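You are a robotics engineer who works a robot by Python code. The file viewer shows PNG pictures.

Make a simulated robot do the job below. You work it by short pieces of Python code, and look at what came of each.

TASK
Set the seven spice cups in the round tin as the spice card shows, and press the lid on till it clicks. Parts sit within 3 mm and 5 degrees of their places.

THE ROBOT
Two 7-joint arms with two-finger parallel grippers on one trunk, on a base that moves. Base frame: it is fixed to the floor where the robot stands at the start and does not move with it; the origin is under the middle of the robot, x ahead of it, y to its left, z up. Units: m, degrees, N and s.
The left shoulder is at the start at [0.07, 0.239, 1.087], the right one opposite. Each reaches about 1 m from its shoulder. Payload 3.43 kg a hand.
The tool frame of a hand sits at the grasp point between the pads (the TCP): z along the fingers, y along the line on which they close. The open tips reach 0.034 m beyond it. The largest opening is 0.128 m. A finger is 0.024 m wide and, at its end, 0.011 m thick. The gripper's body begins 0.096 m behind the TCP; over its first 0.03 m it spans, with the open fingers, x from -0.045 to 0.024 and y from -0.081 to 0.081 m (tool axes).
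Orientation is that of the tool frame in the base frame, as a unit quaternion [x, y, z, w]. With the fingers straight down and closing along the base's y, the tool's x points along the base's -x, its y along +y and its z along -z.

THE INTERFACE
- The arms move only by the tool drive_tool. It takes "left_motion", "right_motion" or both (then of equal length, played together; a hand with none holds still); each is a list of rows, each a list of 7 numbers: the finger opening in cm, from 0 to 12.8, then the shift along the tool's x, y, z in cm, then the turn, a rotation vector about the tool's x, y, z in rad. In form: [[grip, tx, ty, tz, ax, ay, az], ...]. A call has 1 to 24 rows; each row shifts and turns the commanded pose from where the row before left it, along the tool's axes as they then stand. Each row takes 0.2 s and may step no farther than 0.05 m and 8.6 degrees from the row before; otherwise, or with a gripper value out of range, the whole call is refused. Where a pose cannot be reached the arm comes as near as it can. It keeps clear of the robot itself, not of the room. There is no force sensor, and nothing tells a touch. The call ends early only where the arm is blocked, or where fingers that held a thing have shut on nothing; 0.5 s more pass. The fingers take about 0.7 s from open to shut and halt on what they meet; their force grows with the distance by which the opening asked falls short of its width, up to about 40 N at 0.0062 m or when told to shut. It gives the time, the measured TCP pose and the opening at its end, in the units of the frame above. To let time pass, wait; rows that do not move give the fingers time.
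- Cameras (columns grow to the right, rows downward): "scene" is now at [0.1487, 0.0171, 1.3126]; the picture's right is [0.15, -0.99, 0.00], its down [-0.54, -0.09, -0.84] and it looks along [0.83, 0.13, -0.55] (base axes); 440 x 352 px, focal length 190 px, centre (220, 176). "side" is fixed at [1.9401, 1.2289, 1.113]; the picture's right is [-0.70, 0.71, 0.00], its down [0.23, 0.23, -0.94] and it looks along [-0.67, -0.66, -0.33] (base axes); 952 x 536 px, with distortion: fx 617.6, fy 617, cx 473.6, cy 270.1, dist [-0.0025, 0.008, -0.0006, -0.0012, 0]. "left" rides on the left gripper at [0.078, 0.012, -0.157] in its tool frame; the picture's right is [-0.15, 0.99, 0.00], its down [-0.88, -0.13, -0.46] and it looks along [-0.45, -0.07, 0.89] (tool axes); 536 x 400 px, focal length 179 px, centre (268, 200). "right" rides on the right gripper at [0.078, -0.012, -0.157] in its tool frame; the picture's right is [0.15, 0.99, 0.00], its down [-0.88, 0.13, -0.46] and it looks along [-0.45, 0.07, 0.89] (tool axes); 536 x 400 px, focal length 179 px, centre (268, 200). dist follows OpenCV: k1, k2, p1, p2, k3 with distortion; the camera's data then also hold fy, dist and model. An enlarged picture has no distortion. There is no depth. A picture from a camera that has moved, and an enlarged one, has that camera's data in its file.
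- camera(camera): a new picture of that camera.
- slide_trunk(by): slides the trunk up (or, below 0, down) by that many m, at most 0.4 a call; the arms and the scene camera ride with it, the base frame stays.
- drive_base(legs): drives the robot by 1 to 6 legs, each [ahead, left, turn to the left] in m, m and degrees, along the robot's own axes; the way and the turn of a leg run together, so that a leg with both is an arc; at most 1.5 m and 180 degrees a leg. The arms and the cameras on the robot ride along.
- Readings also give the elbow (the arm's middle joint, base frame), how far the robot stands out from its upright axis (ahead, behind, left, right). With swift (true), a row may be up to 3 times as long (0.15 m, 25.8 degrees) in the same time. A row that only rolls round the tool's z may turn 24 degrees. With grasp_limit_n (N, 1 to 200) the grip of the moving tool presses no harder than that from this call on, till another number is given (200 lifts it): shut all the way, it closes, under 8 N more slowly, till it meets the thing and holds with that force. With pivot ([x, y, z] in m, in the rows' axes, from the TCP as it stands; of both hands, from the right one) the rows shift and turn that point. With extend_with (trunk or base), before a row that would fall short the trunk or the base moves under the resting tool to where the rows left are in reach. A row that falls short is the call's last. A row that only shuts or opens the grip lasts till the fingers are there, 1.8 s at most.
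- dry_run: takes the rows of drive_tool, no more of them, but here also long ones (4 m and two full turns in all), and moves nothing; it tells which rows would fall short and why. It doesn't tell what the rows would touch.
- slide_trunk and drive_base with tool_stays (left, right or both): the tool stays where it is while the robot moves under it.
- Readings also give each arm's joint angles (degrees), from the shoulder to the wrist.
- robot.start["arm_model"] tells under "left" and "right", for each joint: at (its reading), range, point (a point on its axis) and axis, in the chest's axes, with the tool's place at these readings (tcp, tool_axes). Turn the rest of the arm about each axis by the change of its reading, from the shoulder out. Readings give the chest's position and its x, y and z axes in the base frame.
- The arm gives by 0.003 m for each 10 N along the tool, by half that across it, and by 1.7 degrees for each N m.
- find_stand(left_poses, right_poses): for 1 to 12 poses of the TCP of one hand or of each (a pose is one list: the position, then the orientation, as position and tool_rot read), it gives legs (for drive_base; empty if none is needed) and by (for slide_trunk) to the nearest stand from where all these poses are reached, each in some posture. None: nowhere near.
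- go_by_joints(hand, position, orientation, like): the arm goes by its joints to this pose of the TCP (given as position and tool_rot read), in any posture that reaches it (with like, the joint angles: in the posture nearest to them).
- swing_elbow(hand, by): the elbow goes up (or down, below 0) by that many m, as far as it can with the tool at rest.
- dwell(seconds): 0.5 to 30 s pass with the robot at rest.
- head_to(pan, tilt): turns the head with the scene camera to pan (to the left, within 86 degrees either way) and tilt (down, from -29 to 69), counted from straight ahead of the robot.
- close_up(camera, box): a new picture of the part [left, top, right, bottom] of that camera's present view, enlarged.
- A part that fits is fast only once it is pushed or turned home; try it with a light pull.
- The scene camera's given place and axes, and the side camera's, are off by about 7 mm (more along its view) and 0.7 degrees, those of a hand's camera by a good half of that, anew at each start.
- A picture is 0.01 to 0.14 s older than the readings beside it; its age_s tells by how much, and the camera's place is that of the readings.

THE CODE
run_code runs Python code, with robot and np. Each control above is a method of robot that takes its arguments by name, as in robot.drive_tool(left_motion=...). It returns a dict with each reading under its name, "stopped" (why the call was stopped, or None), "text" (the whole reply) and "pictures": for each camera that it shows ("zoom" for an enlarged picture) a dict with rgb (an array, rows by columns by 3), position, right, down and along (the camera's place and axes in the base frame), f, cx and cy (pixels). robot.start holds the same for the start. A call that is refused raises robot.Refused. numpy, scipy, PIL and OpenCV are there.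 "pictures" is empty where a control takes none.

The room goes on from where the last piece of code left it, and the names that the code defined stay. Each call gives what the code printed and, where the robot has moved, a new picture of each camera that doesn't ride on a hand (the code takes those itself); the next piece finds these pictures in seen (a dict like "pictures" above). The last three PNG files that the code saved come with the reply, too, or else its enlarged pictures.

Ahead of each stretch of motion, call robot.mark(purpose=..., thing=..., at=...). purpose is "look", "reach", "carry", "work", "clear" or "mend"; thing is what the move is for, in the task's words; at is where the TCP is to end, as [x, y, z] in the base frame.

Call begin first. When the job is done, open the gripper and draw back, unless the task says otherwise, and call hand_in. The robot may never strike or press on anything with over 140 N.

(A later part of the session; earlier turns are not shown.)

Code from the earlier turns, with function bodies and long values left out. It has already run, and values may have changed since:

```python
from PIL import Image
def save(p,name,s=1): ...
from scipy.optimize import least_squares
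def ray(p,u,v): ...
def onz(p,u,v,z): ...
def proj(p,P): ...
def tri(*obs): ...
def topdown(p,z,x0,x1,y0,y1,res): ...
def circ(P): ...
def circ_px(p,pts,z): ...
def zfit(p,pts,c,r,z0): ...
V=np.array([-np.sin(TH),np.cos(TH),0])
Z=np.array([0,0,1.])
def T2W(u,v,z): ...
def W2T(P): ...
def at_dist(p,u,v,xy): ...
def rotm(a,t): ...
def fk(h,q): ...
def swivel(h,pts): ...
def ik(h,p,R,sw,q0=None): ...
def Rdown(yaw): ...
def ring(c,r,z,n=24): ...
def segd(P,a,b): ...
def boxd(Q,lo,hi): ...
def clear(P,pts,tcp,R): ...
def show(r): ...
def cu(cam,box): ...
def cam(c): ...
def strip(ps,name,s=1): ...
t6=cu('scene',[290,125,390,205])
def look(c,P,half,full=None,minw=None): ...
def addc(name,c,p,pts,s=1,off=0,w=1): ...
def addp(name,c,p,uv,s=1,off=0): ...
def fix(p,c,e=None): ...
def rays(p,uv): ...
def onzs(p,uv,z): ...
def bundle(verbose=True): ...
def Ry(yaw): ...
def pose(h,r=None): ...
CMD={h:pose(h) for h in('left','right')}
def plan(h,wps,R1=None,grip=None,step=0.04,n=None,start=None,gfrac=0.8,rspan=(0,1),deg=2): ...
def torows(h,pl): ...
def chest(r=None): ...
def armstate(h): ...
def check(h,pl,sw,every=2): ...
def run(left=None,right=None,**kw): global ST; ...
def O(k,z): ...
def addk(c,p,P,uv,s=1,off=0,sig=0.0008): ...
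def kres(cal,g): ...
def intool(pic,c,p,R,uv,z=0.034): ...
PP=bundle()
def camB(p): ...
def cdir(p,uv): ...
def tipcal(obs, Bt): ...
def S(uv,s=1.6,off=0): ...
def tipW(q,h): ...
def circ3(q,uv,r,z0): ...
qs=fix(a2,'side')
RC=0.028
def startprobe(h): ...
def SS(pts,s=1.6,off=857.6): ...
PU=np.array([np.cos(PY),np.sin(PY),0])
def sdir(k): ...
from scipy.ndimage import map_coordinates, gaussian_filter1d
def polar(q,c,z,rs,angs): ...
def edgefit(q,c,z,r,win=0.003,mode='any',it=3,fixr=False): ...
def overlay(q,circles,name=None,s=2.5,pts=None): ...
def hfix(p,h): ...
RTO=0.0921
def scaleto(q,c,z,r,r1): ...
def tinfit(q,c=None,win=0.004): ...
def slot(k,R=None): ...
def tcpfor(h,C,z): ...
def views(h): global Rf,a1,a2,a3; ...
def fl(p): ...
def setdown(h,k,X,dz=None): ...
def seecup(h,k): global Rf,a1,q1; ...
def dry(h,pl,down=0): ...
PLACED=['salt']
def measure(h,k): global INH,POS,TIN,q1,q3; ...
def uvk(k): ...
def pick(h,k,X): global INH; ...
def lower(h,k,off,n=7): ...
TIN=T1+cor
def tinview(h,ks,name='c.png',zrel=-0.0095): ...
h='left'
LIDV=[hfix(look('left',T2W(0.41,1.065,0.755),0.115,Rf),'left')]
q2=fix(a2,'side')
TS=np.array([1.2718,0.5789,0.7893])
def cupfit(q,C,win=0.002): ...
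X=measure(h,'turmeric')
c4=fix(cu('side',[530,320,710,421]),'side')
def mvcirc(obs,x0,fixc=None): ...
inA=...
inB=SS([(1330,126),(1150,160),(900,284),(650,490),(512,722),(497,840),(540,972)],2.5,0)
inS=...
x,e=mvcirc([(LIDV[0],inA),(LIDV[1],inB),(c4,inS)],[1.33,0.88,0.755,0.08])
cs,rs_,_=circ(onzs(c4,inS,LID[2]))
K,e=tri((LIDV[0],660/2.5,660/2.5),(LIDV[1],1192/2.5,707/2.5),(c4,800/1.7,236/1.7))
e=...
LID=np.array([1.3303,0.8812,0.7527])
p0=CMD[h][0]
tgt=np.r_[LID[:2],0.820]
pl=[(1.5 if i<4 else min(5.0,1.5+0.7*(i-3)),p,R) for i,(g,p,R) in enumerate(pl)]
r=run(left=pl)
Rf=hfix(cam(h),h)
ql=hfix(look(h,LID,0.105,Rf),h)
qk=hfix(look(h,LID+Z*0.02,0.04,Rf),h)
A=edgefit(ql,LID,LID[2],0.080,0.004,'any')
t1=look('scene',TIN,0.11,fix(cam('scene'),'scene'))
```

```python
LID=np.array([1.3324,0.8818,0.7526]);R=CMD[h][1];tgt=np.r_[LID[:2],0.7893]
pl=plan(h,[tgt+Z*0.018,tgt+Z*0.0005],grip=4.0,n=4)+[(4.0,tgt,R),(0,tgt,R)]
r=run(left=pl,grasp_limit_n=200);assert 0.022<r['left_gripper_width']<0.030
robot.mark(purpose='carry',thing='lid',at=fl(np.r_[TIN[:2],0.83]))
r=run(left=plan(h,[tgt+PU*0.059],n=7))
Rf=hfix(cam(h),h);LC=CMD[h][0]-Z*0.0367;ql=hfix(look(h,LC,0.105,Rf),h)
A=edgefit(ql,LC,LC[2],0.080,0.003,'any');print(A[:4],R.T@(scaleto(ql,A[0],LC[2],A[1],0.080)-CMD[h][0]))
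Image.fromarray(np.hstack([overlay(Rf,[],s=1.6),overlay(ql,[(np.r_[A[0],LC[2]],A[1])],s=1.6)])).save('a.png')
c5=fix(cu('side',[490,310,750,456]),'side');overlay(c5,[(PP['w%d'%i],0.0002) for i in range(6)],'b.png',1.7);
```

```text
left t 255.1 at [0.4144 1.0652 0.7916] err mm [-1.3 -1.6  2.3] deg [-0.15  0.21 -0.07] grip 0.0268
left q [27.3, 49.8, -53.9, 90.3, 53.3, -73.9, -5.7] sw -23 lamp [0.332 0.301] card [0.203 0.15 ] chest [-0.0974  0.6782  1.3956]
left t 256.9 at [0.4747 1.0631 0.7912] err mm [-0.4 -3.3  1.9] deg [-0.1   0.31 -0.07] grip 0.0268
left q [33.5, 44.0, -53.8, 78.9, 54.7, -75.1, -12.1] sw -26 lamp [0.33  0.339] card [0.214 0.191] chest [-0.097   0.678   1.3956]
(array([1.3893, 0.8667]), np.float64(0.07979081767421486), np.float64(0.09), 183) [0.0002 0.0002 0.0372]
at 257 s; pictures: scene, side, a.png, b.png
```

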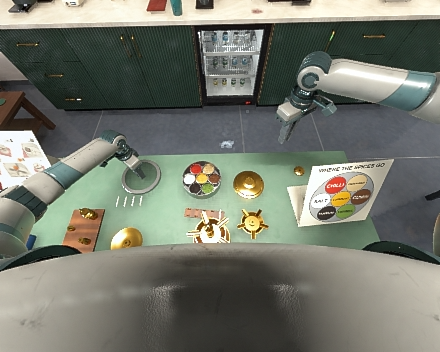

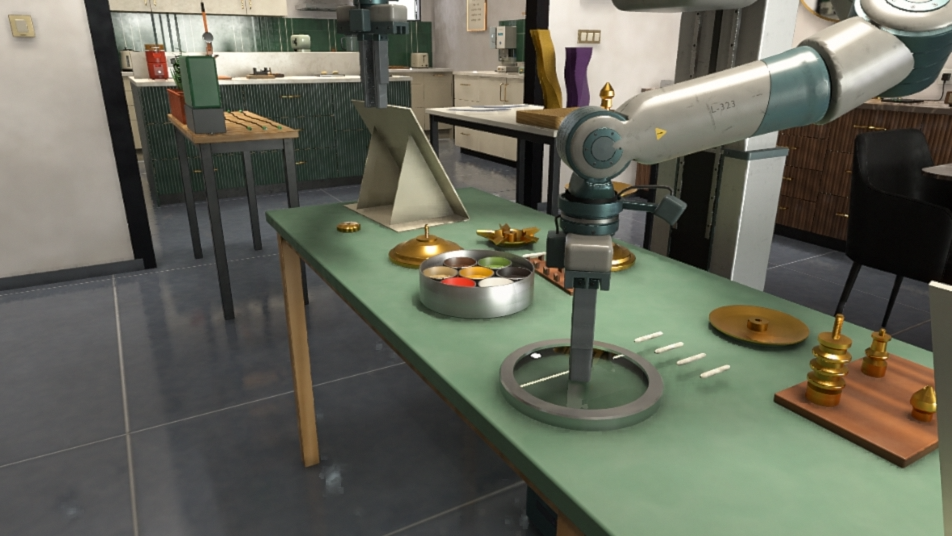

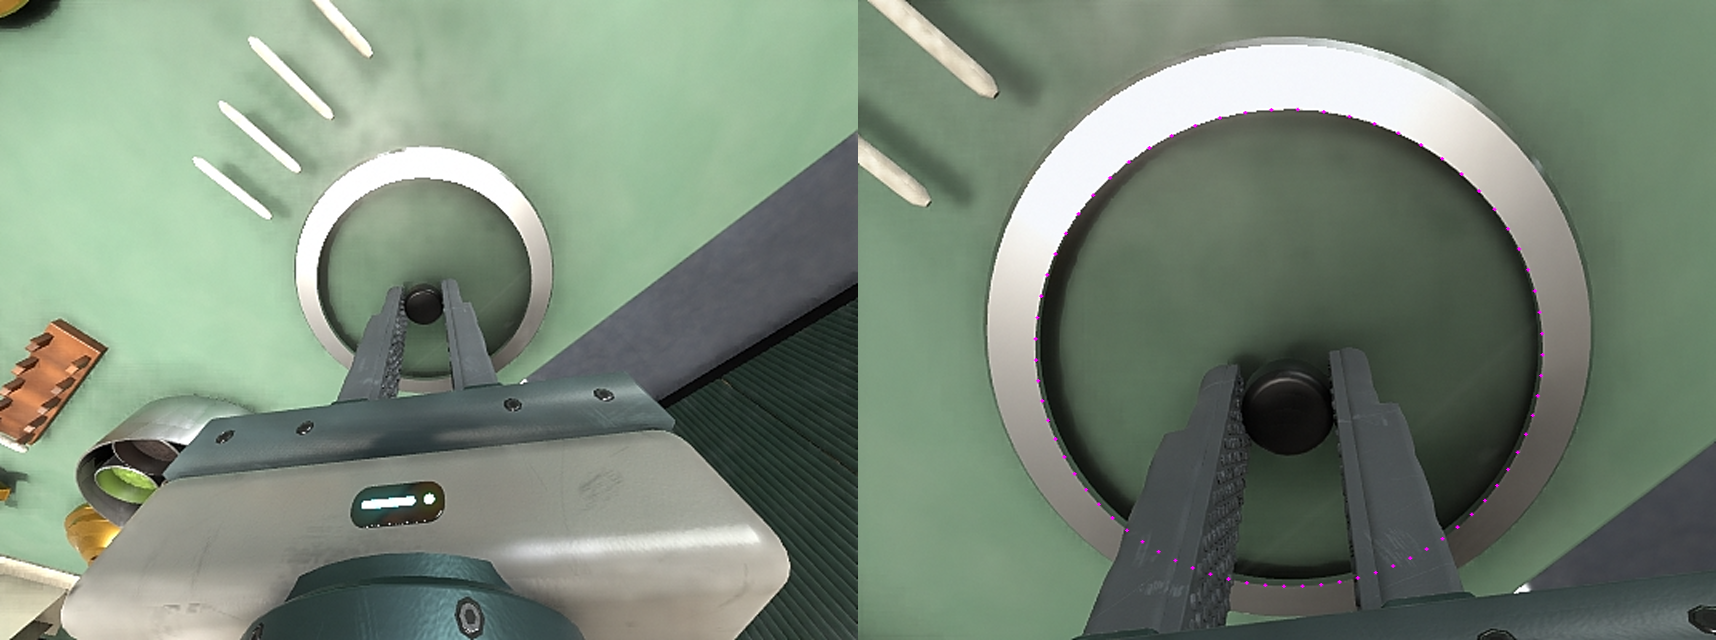

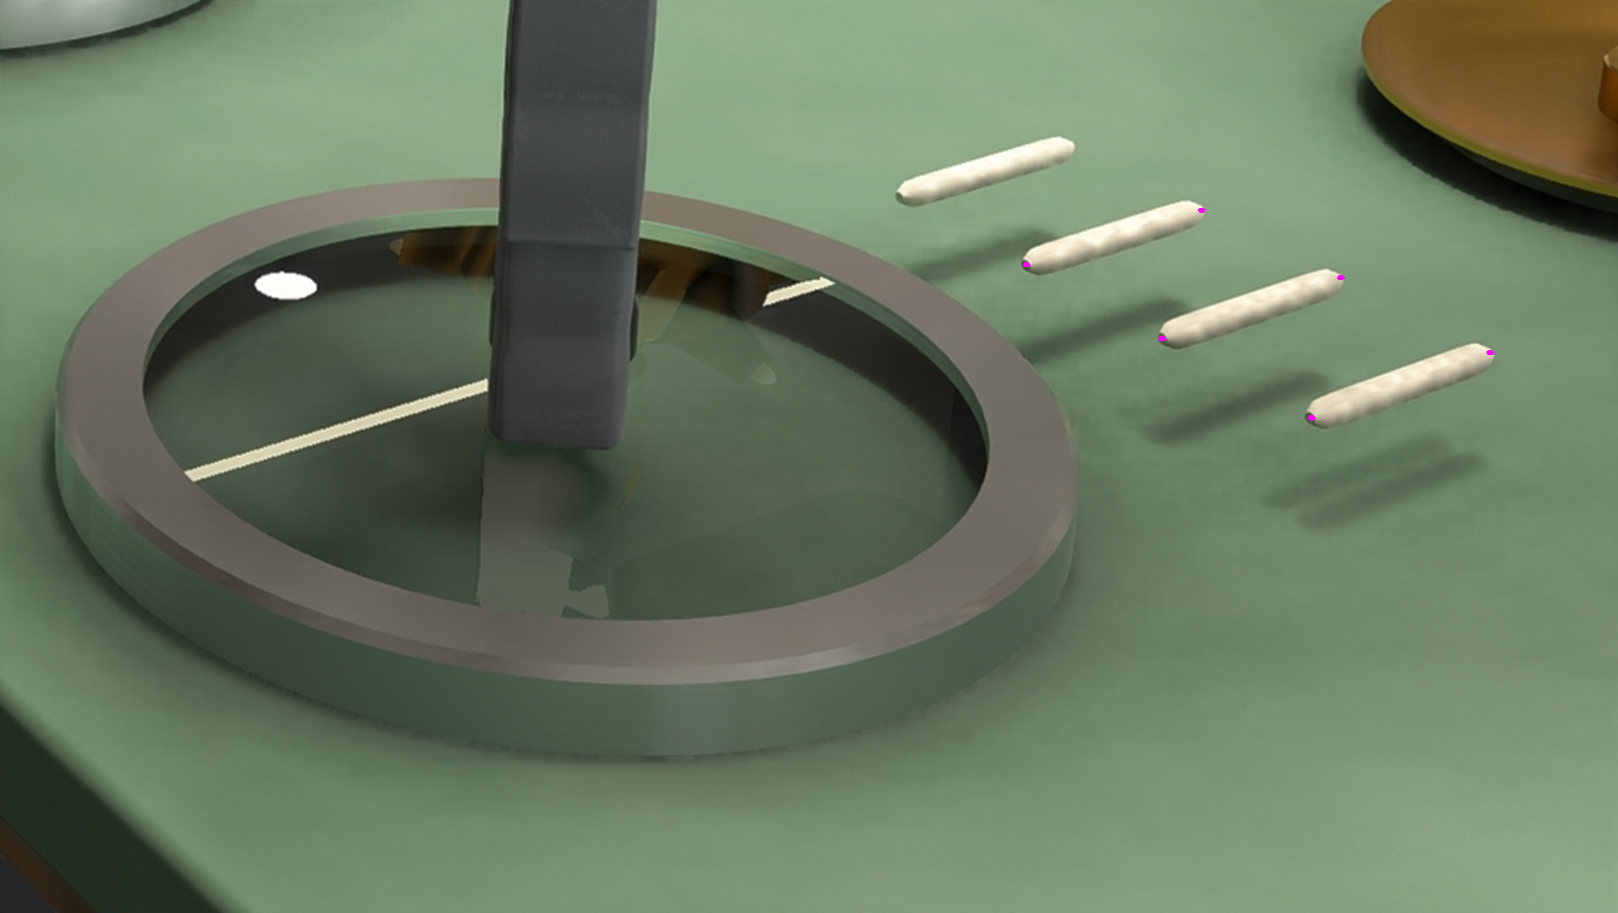

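```python
INH=np.array([0.0002,0.0002,0.037]);p0=CMD[h][0];TIN=np.array([1.2716,0.579,0.7883]);tgt=tcpfor(h,TIN,0.853)
pl=plan(h,[p0+Z*0.03,p0+Z*0.09,tgt+Z*0.028+V*0.01,tgt],n=16)
print([(round(np.linalg.norm((p-TIN)[:2]),3),round(p[2]-0.0525,3)) for g,p,R in pl][:8]);dry(h,pl,0.04)
r=run(left=pl)
def lidviews():
    global Rf,ql,q2,qr,qs
    Rf=hfix(cam(h),h);R=CMD[h][1];LC=CMD[h][0]+R@INH;ql=hfix(look(h,LC,0.105,Rf),h)
    A=edgefit(ql,LC,LC[2],0.080,0.003,'any');Lc=scaleto(ql,A[0],LC[2],A[1],0.080);print(A[:4],'in tool',R.T@(Lc-CMD[h][0]),'rel tin',(Lc-TIN)*1000)
    overlay(ql,[(Lc,0.08)]+[(POS[o],RC) for o in POS],'a.png',2.2)
    q2=fix(cu('side',[398,228,557,318]),'side');d=Lc-TIN
    overlay(q2,[(TS,RTO),(TS+d,0.08),(TS+d-Z*0.0155,0.097)],'b.png',1.7)
    qr=hfix(look('right',TIN,0.12,hfix(cam('right'),'right')),'right');overlay(qr,[],'c.png',2)
lidviews()
```

```text
[(np.float64(0.31), np.float64(0.741)), (np.float64(0.31), np.float64(0.753)), (np.float64(0.31), np.float64(0.773)), (np.float64(0.31), np.float64(0.801)), (np.float64(0.283), np.float64(0.817)), (np.float64(0.251), np.float64(0.823)), (np.float64(0.219), np.float64(0.826)), (np.float64(0.187), np.float64(0.827))]
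every row is in reach
left t 261.1 at [0.432  0.7568 0.8553] err mm [-1.7 -1.3  2.3] deg [-0.05  0.15 -0.07] grip 0.0268
left q [38.2, 21.2, -62.1, 94.8, 43.1, -95.5, 20.0] sw -27 lamp [0.172 0.138] card [0.249 0.333] chest [-0.097   0.6781  1.395 ]
(array([1.2715, 0.579 ]), np.float64(0.07989889515341378), np.float64(0.09), 168) in tool [0.0002 0.0002 0.0373] rel tin [-0.0232 -0.051  27.4474]
at 261 s; pictures: scene, side, a.png, b.png, c.png
```

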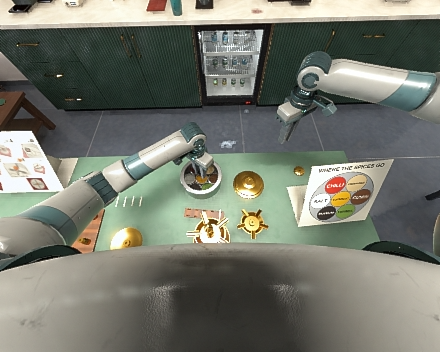

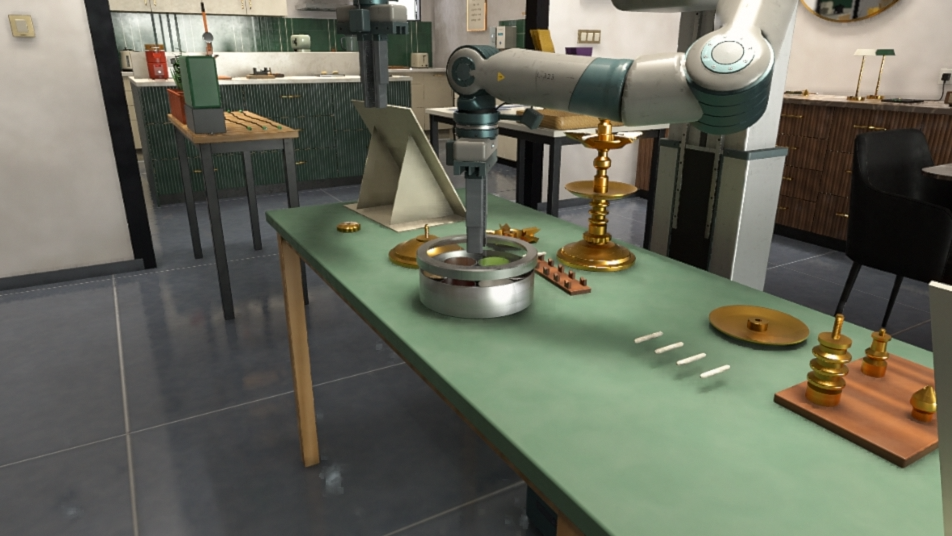

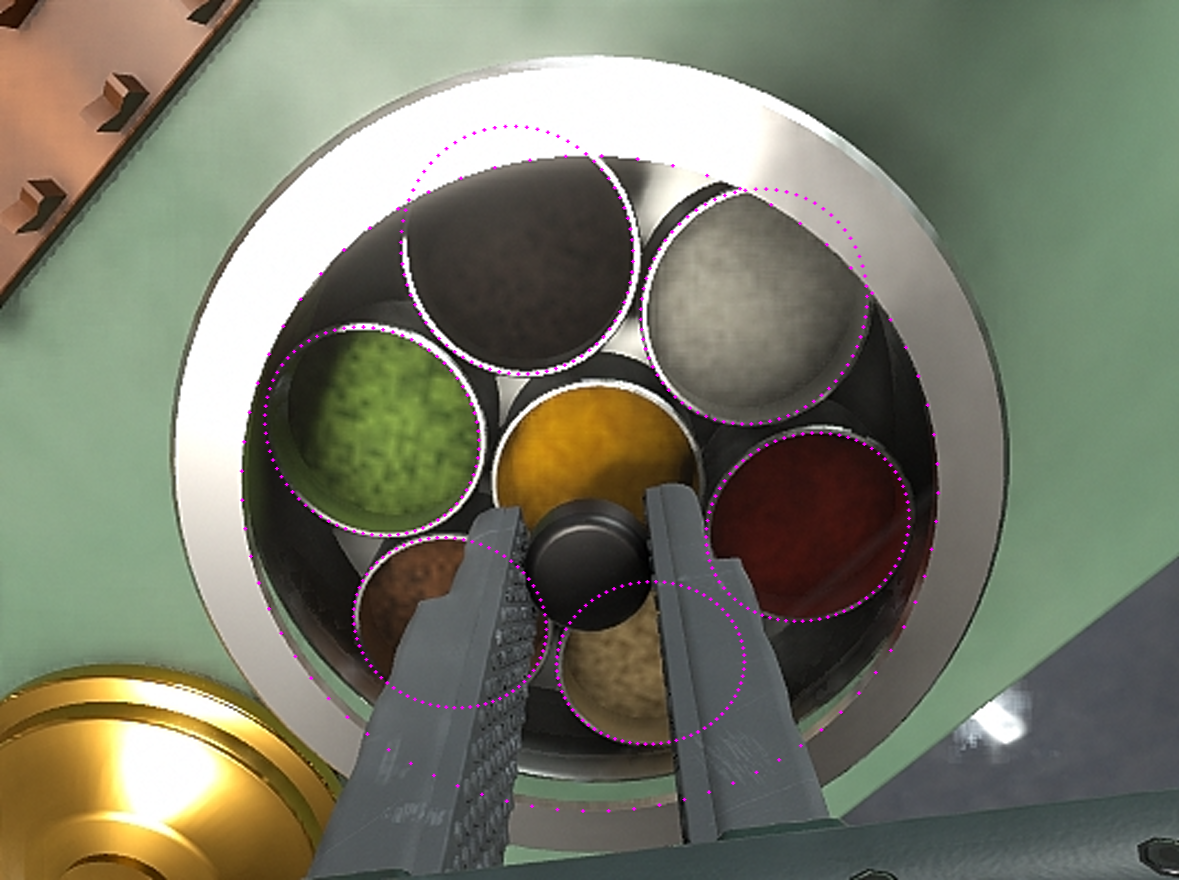

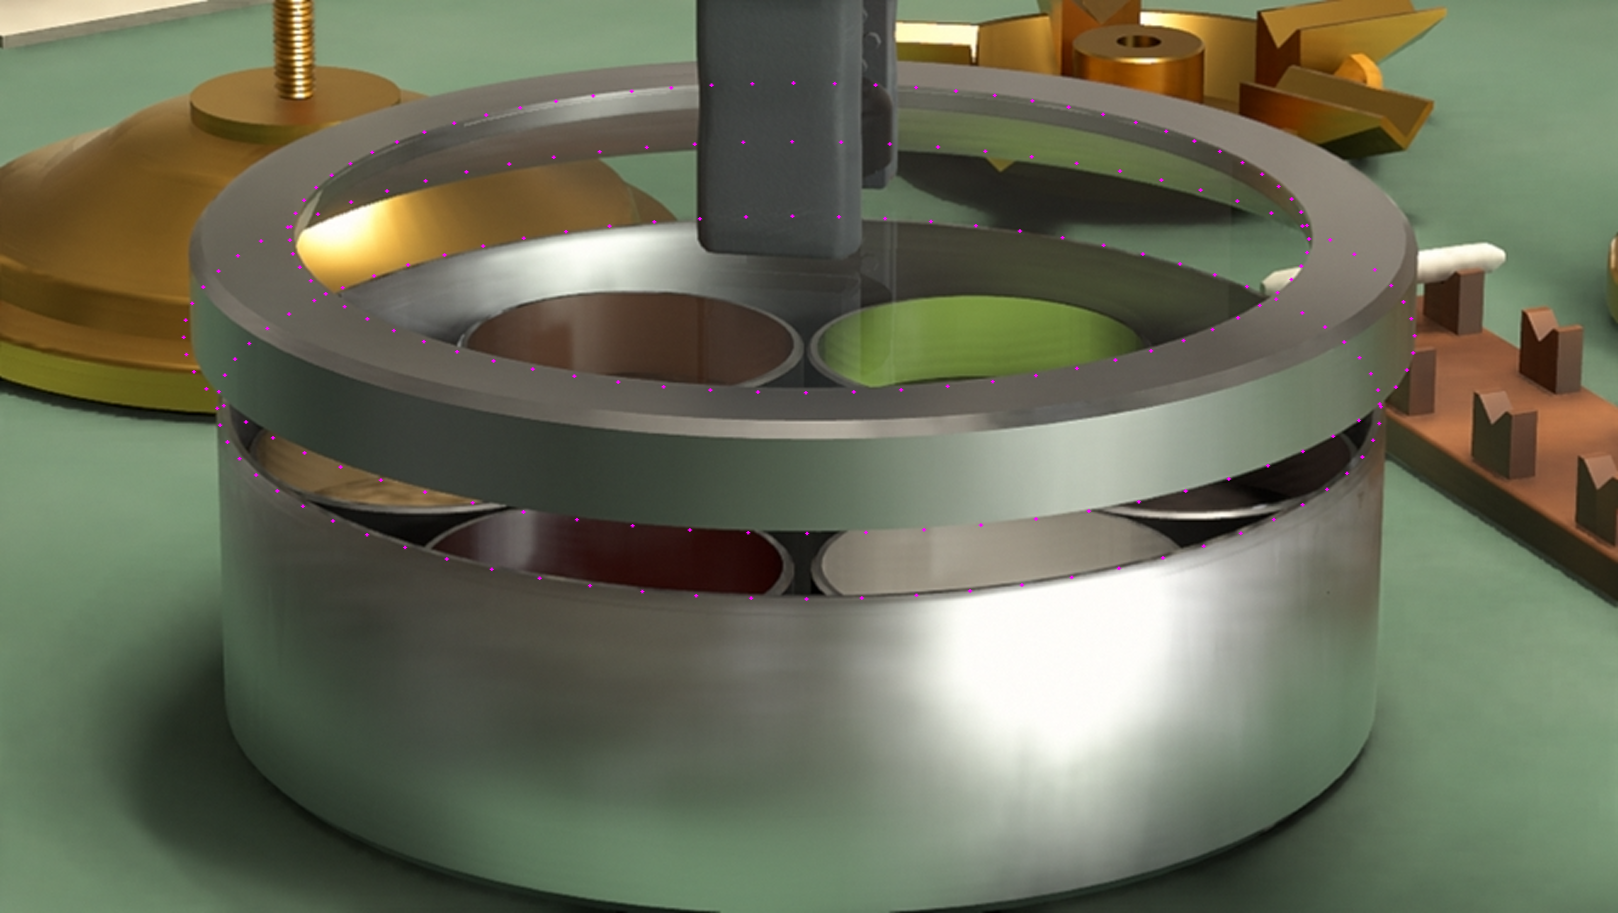

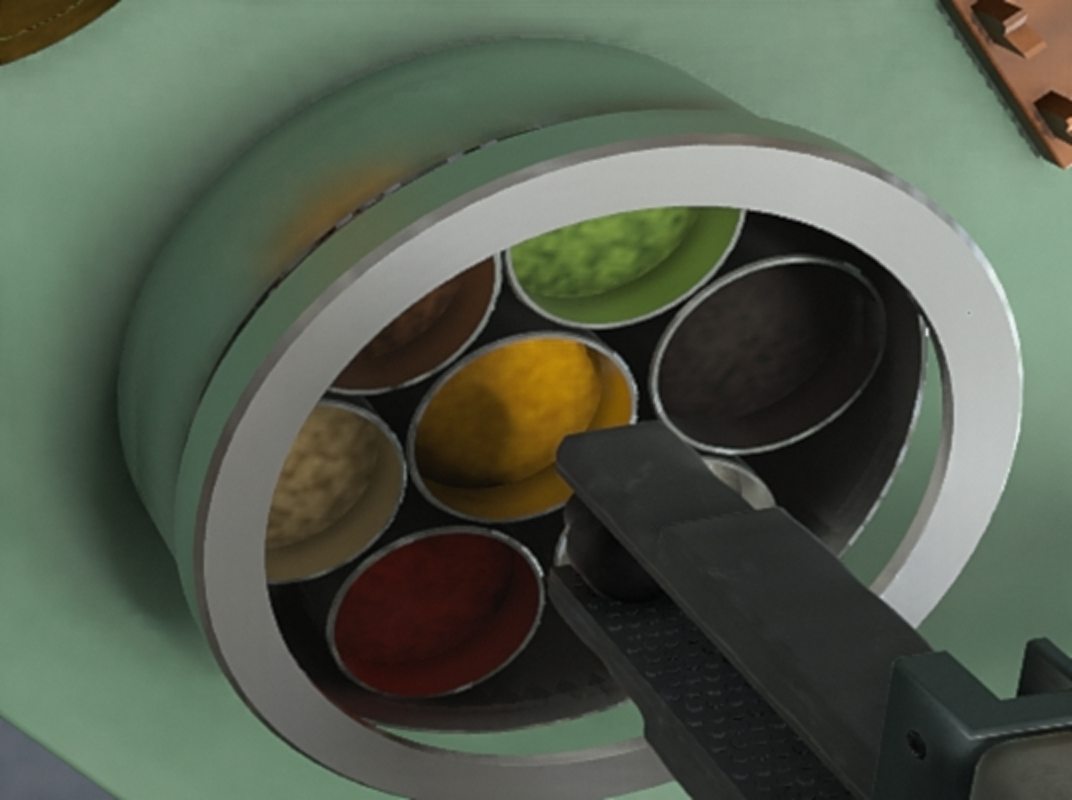

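```python
SIDE=[q2]
p0=CMD[h][0];seat=p0+np.array([0.0002,-0.0002,-0.0238])
r=run(left=plan(h,[seat],n=5))
lidviews();SIDE.append(q2)
```

```text
left t 262.4 at [0.4335 0.7565 0.833 ] err mm [-0.5 -1.8  3.8] deg [-0.15  0.21  0.03] grip 0.0268
left q [37.7, 20.9, -63.4, 91.8, 42.4, -92.3, 19.2] sw -26 lamp [0.165 0.136] card [0.249 0.334] chest [-0.0972  0.6784  1.3955]
(array([1.2717, 0.5789]), np.float64(0.079865220392901), np.float64(0.09), 185) in tool [0.0002 0.0001 0.0373] rel tin [ 0.1465 -0.2452  3.5631]
at 262 s; pictures: scene, side, a.png, b.png, c.png
```

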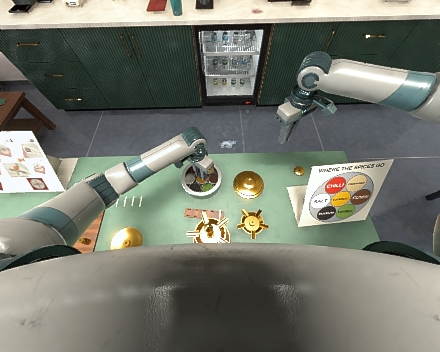

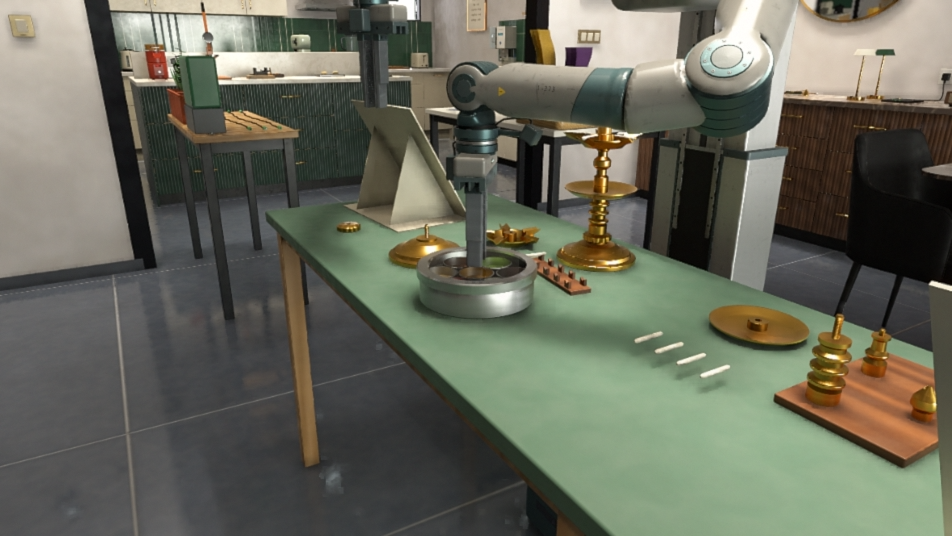

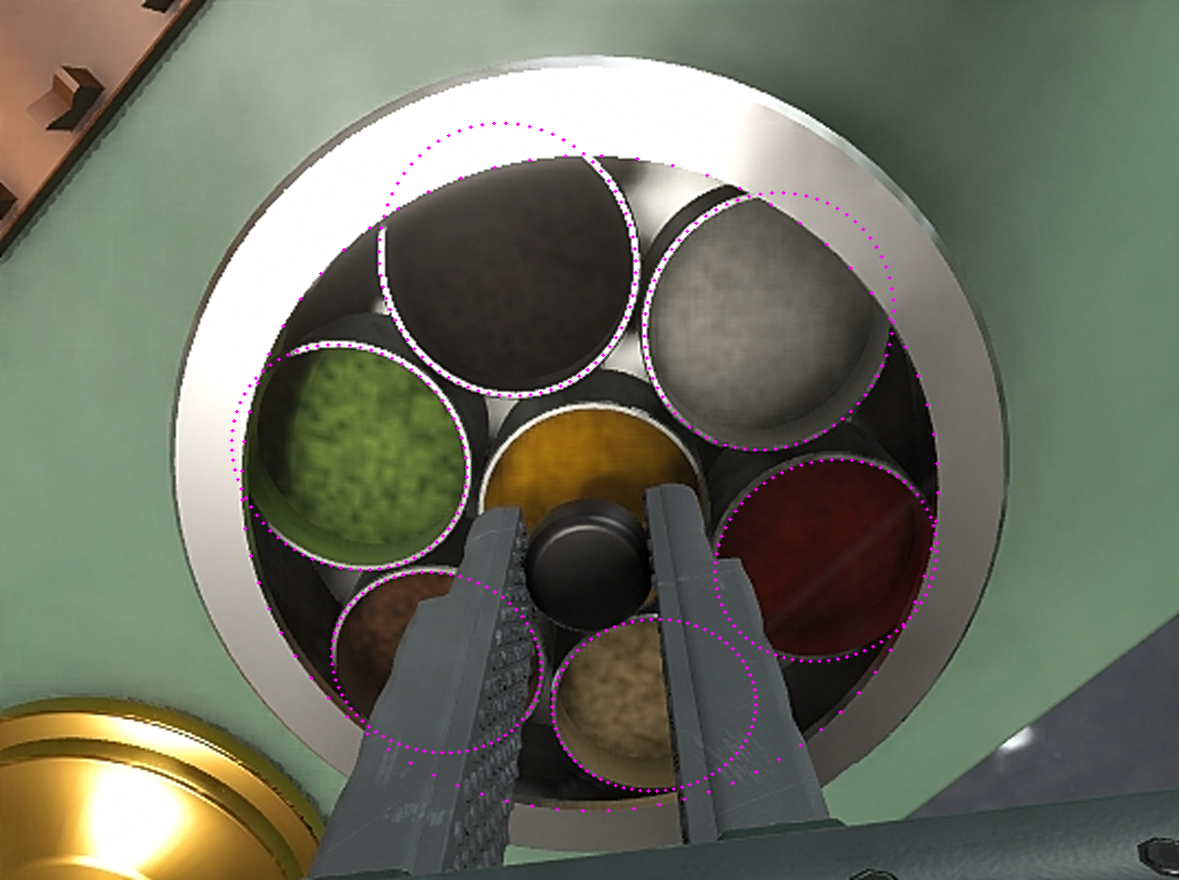

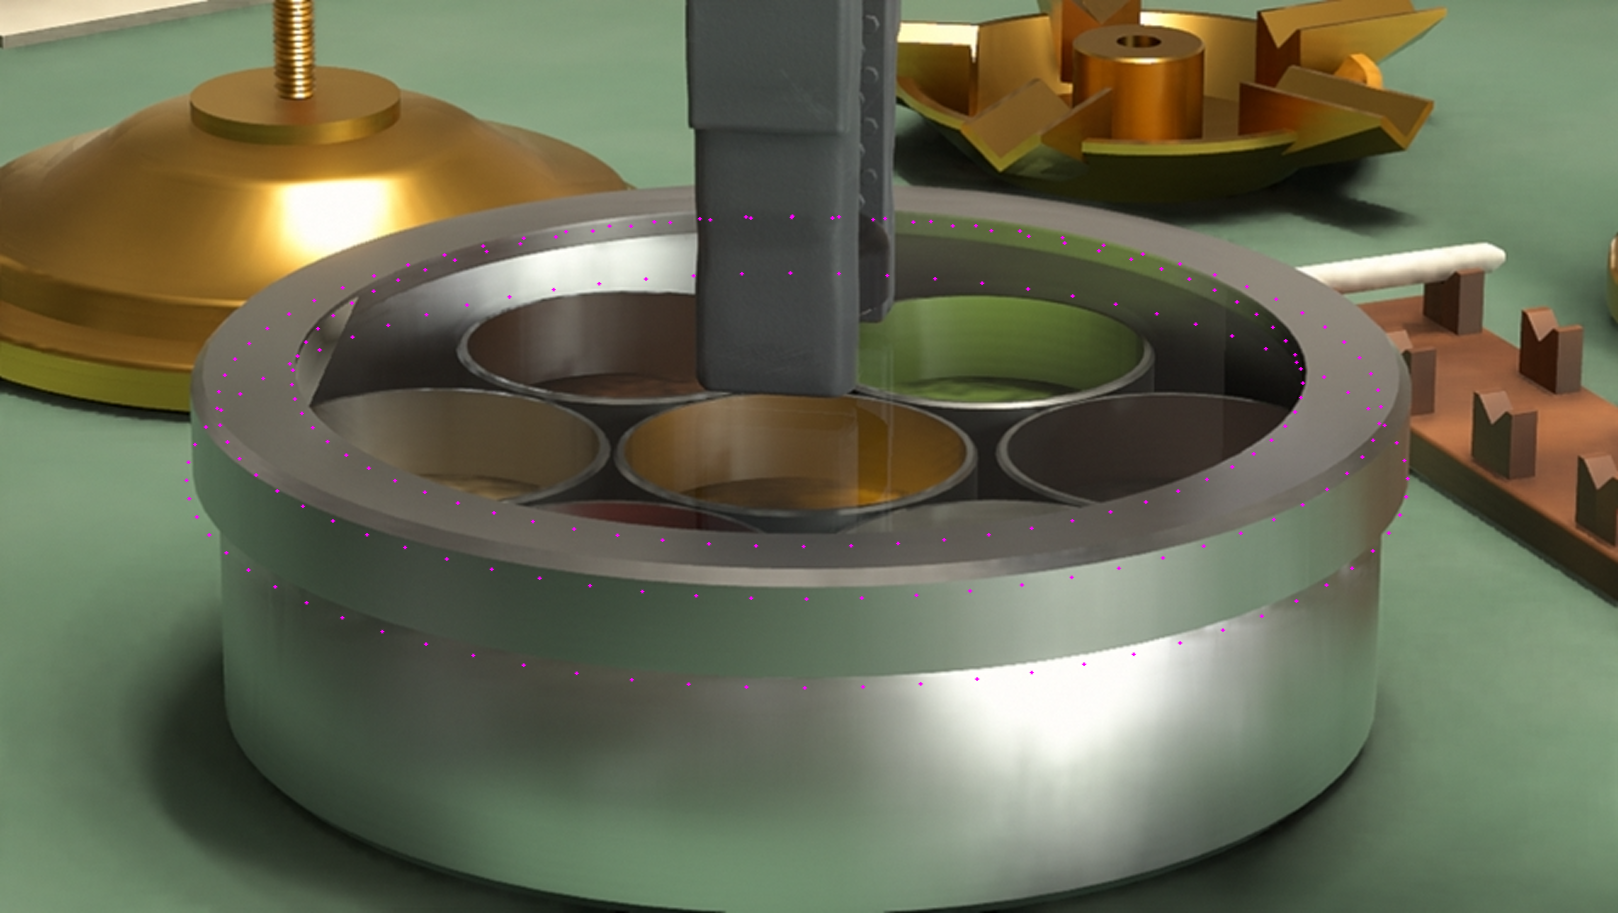

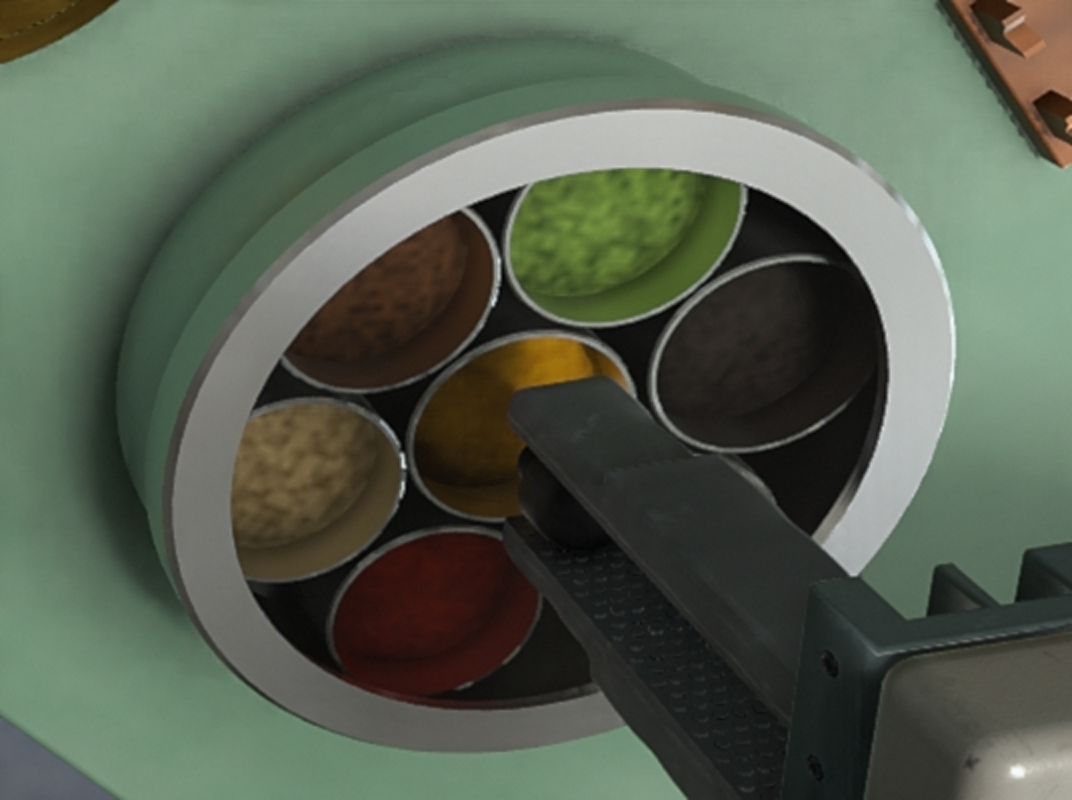

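```python
robot.mark(purpose='work',thing='lid',at=fl(seat))
pl=plan(h,[seat-Z*0.011],n=5);pl+=[pl[-1]]
r=run(left=pl)
INH0=INH.copy()
lidviews();SIDE.append(q2)
def prof(q,x0,x1): return np.array(q['rgb']).astype(float)[:,x0:x1].mean(1)
def edges(q,x0,x1,y0,y1):
    g=np.linalg.norm(gaussian_filter1d(prof(q,x0,x1),1,axis=0,order=1),axis=1);out=[]
    for y in range(y0,min(y1,len(g)-1)):
        if g[y]>g[y-1] and g[y]>=g[y+1] and g[y]>4: out.append(round(y+0.5*(g[y-1]-g[y+1])/(g[y-1]-2*g[y]+g[y+1]),1))
    return np.array(out)
for q in SIDE[1:]: print(edges(q,465,485,325,410),edges(q,560,570,100,135),edges(q,200,204,290,370),edges(q,740,744,290,370))
```

```text
left t 263.6 at [0.4332 0.7573 0.8311] err mm [-0.6 -0.9 12.9] deg [-0.05  0.15  0.03] grip 0.0268
left q [37.8, 20.6, -63.5, 90.9, 42.4, -92.0, 18.8] sw -26 lamp [0.163 0.136] card [0.251 0.334] chest [-0.1007  0.6777  1.395 ]
(array([1.2716, 0.5788]), np.float64(0.07991244502205938), np.float64(0.08), 183) in tool [0.0002 0.     0.0372] rel tin [ 0.0661 -0.3221 -7.3187]
[334.1 344.9 398.9] [111.1 127.5] [293.  304.6 355.9] [305.5 356.6]
[339.8 350.6 405.2] [115.  131.8] [298.3 310.1] [310.9 362.8]
at 264 s; pictures: scene, side, a.png, b.png, c.png
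```

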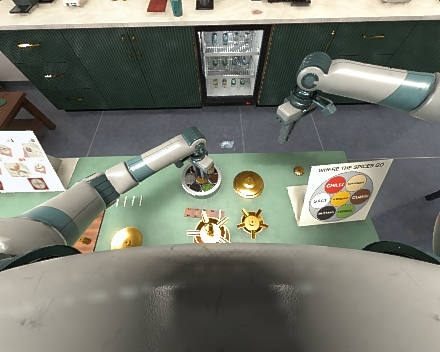

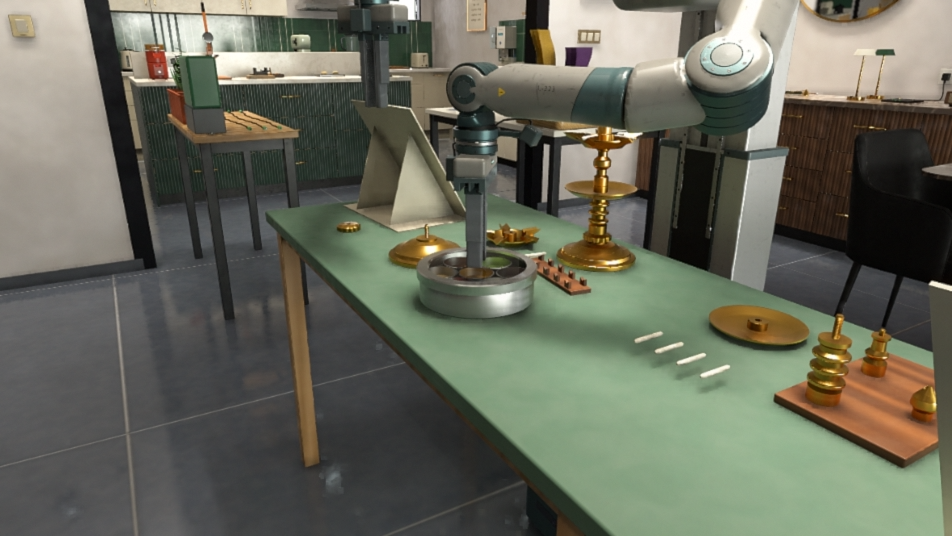

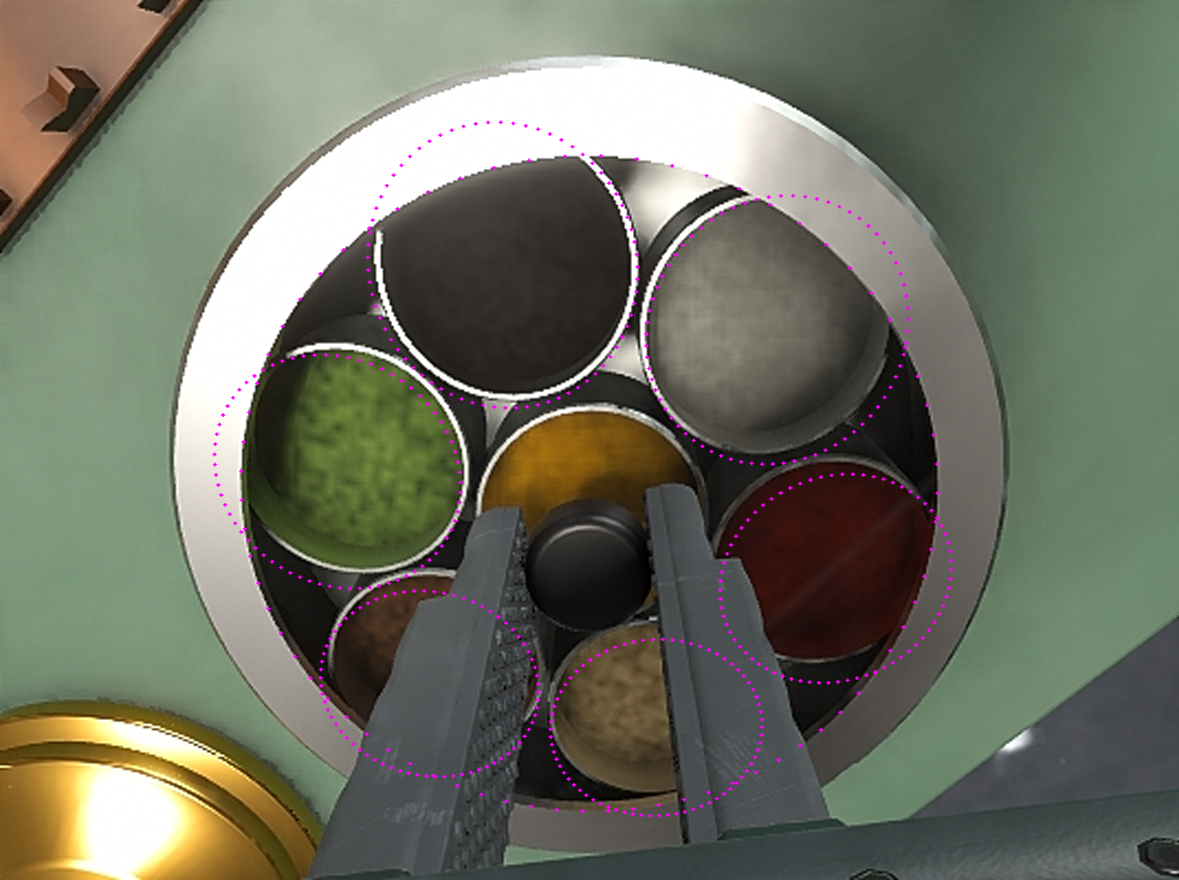

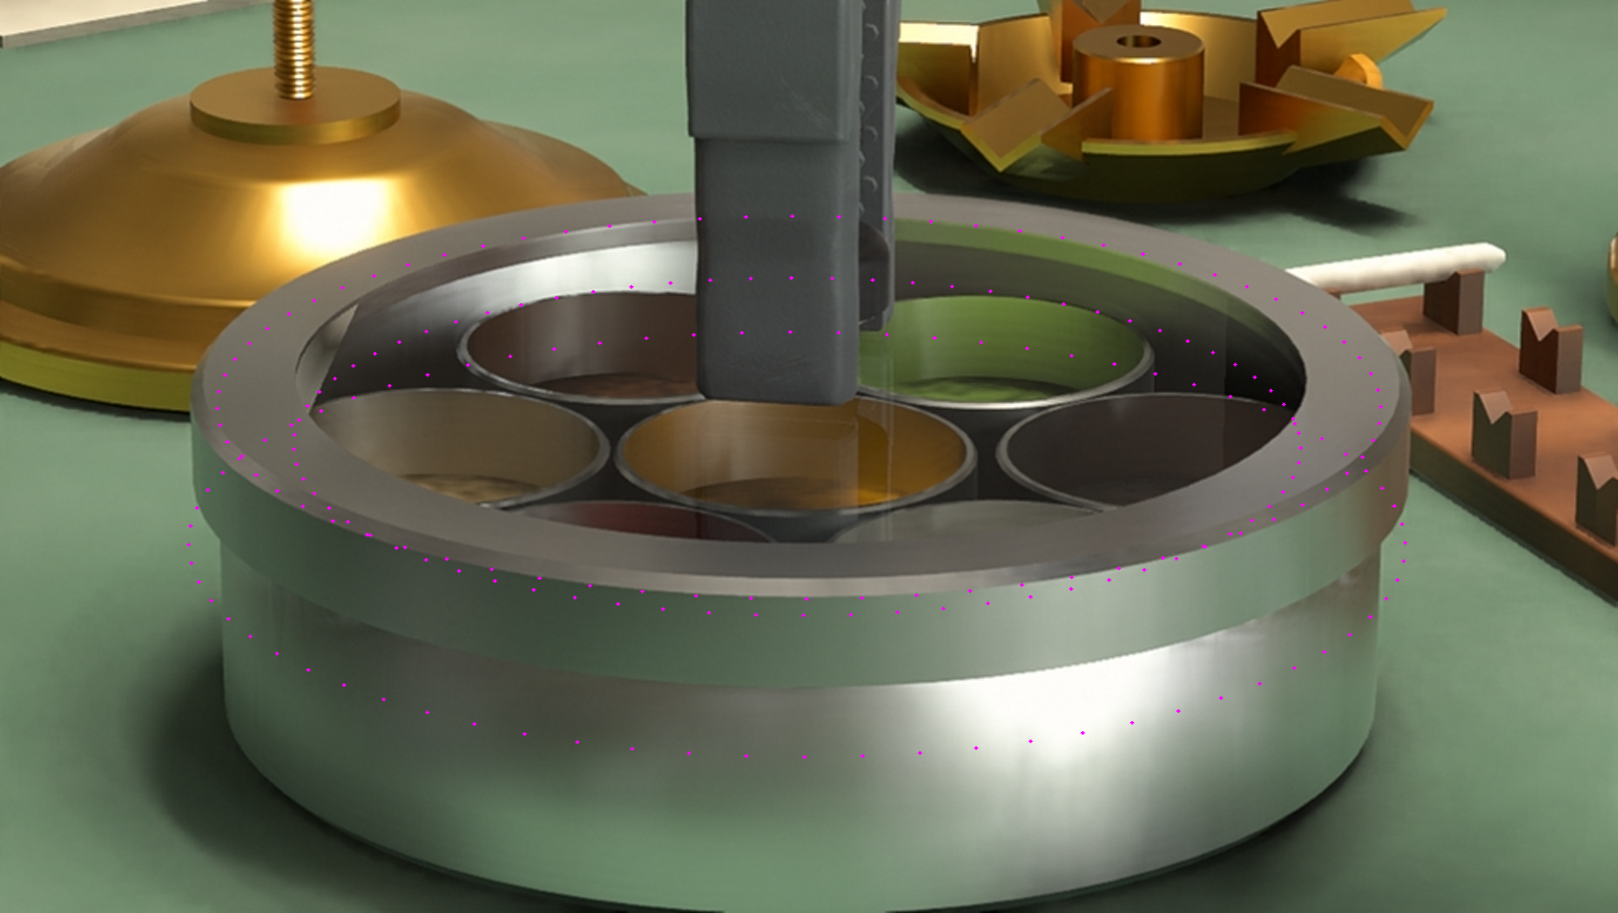

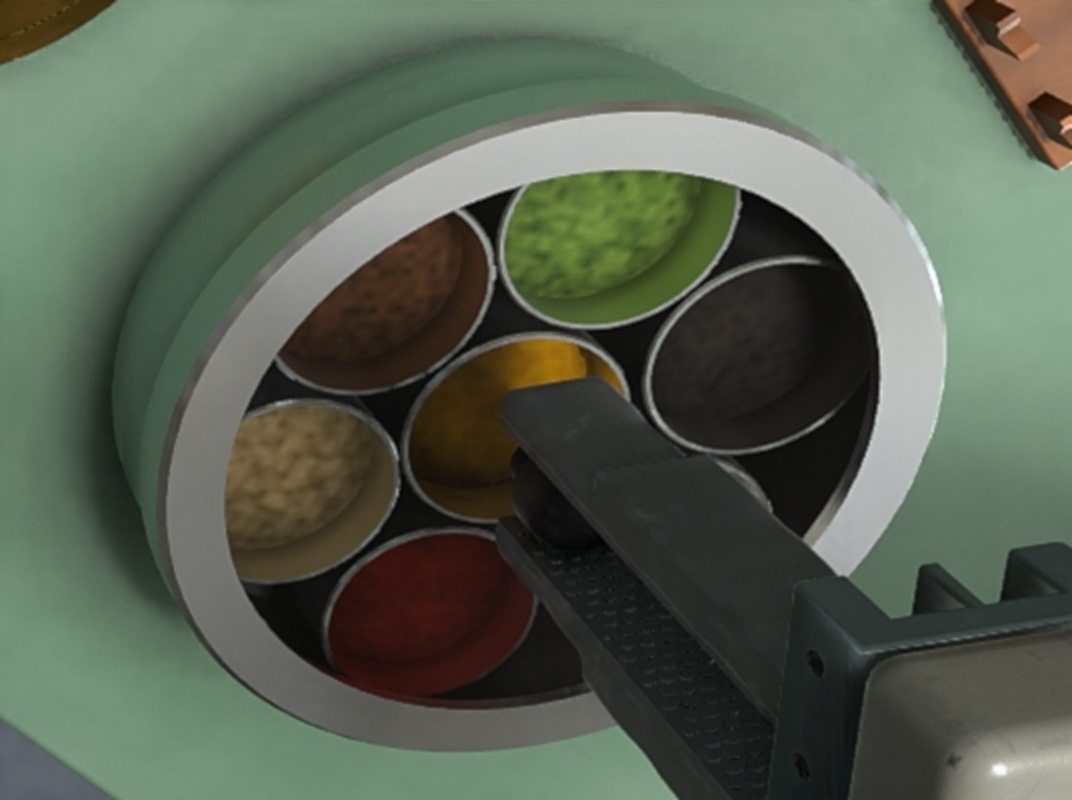

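```python
pl=plan(h,[seat+Z*0.0035],n=6)
r=run(left=pl)
lidviews();SIDE.append(q2)
for q in SIDE[1:]: print(edges(q,465,485,325,420),edges(q,560,570,90,135),'tin bottom',edges(q,260,264,480,536),edges(q,680,684,480,536),'fennel rim',edges(q,570,585,160,250))
```

```text
left t 265.0 at [0.4333 0.7573 0.8311] err mm [-0.5 -0.9 -1.6] deg [0.   0.26 0.03] grip 0.0268
left q [37.7, 20.9, -63.5, 91.8, 42.3, -92.4, 19.3] sw -25 lamp [0.164 0.137] card [0.249 0.334] chest [-0.0955  0.6774  1.3948]
(array([1.2716, 0.5787]), np.float64(0.07992299487886376), np.float64(0.08), 183) in tool [0.0002 0.     0.0372] rel tin [ 0.0609 -0.3395  7.2077]
[334.1 344.9 398.9] [111.1 127.5] tin bottom [509.6 513.  519.1] [510.2 513.9 520.7] fennel rim [173.7 220.8 224.8 229.3 236.7 240. ]
[339.8 350.6 405.2] [115.  131.8] tin bottom [509.8 513.  519. ] [510.2 513.8 520.1] fennel rim [173.7 220.9 225.1 229.4 236.7 240. ]
[339.7 350.3 405.1] [114.9 131.7] tin bottom [509.6 513.2] [510.  513.7 520. ] fennel rim [173.7 220.8 225.1 229.2 236.7 240. ]
at 265 s; pictures: scene, side, a.png, b.png, c.png
```

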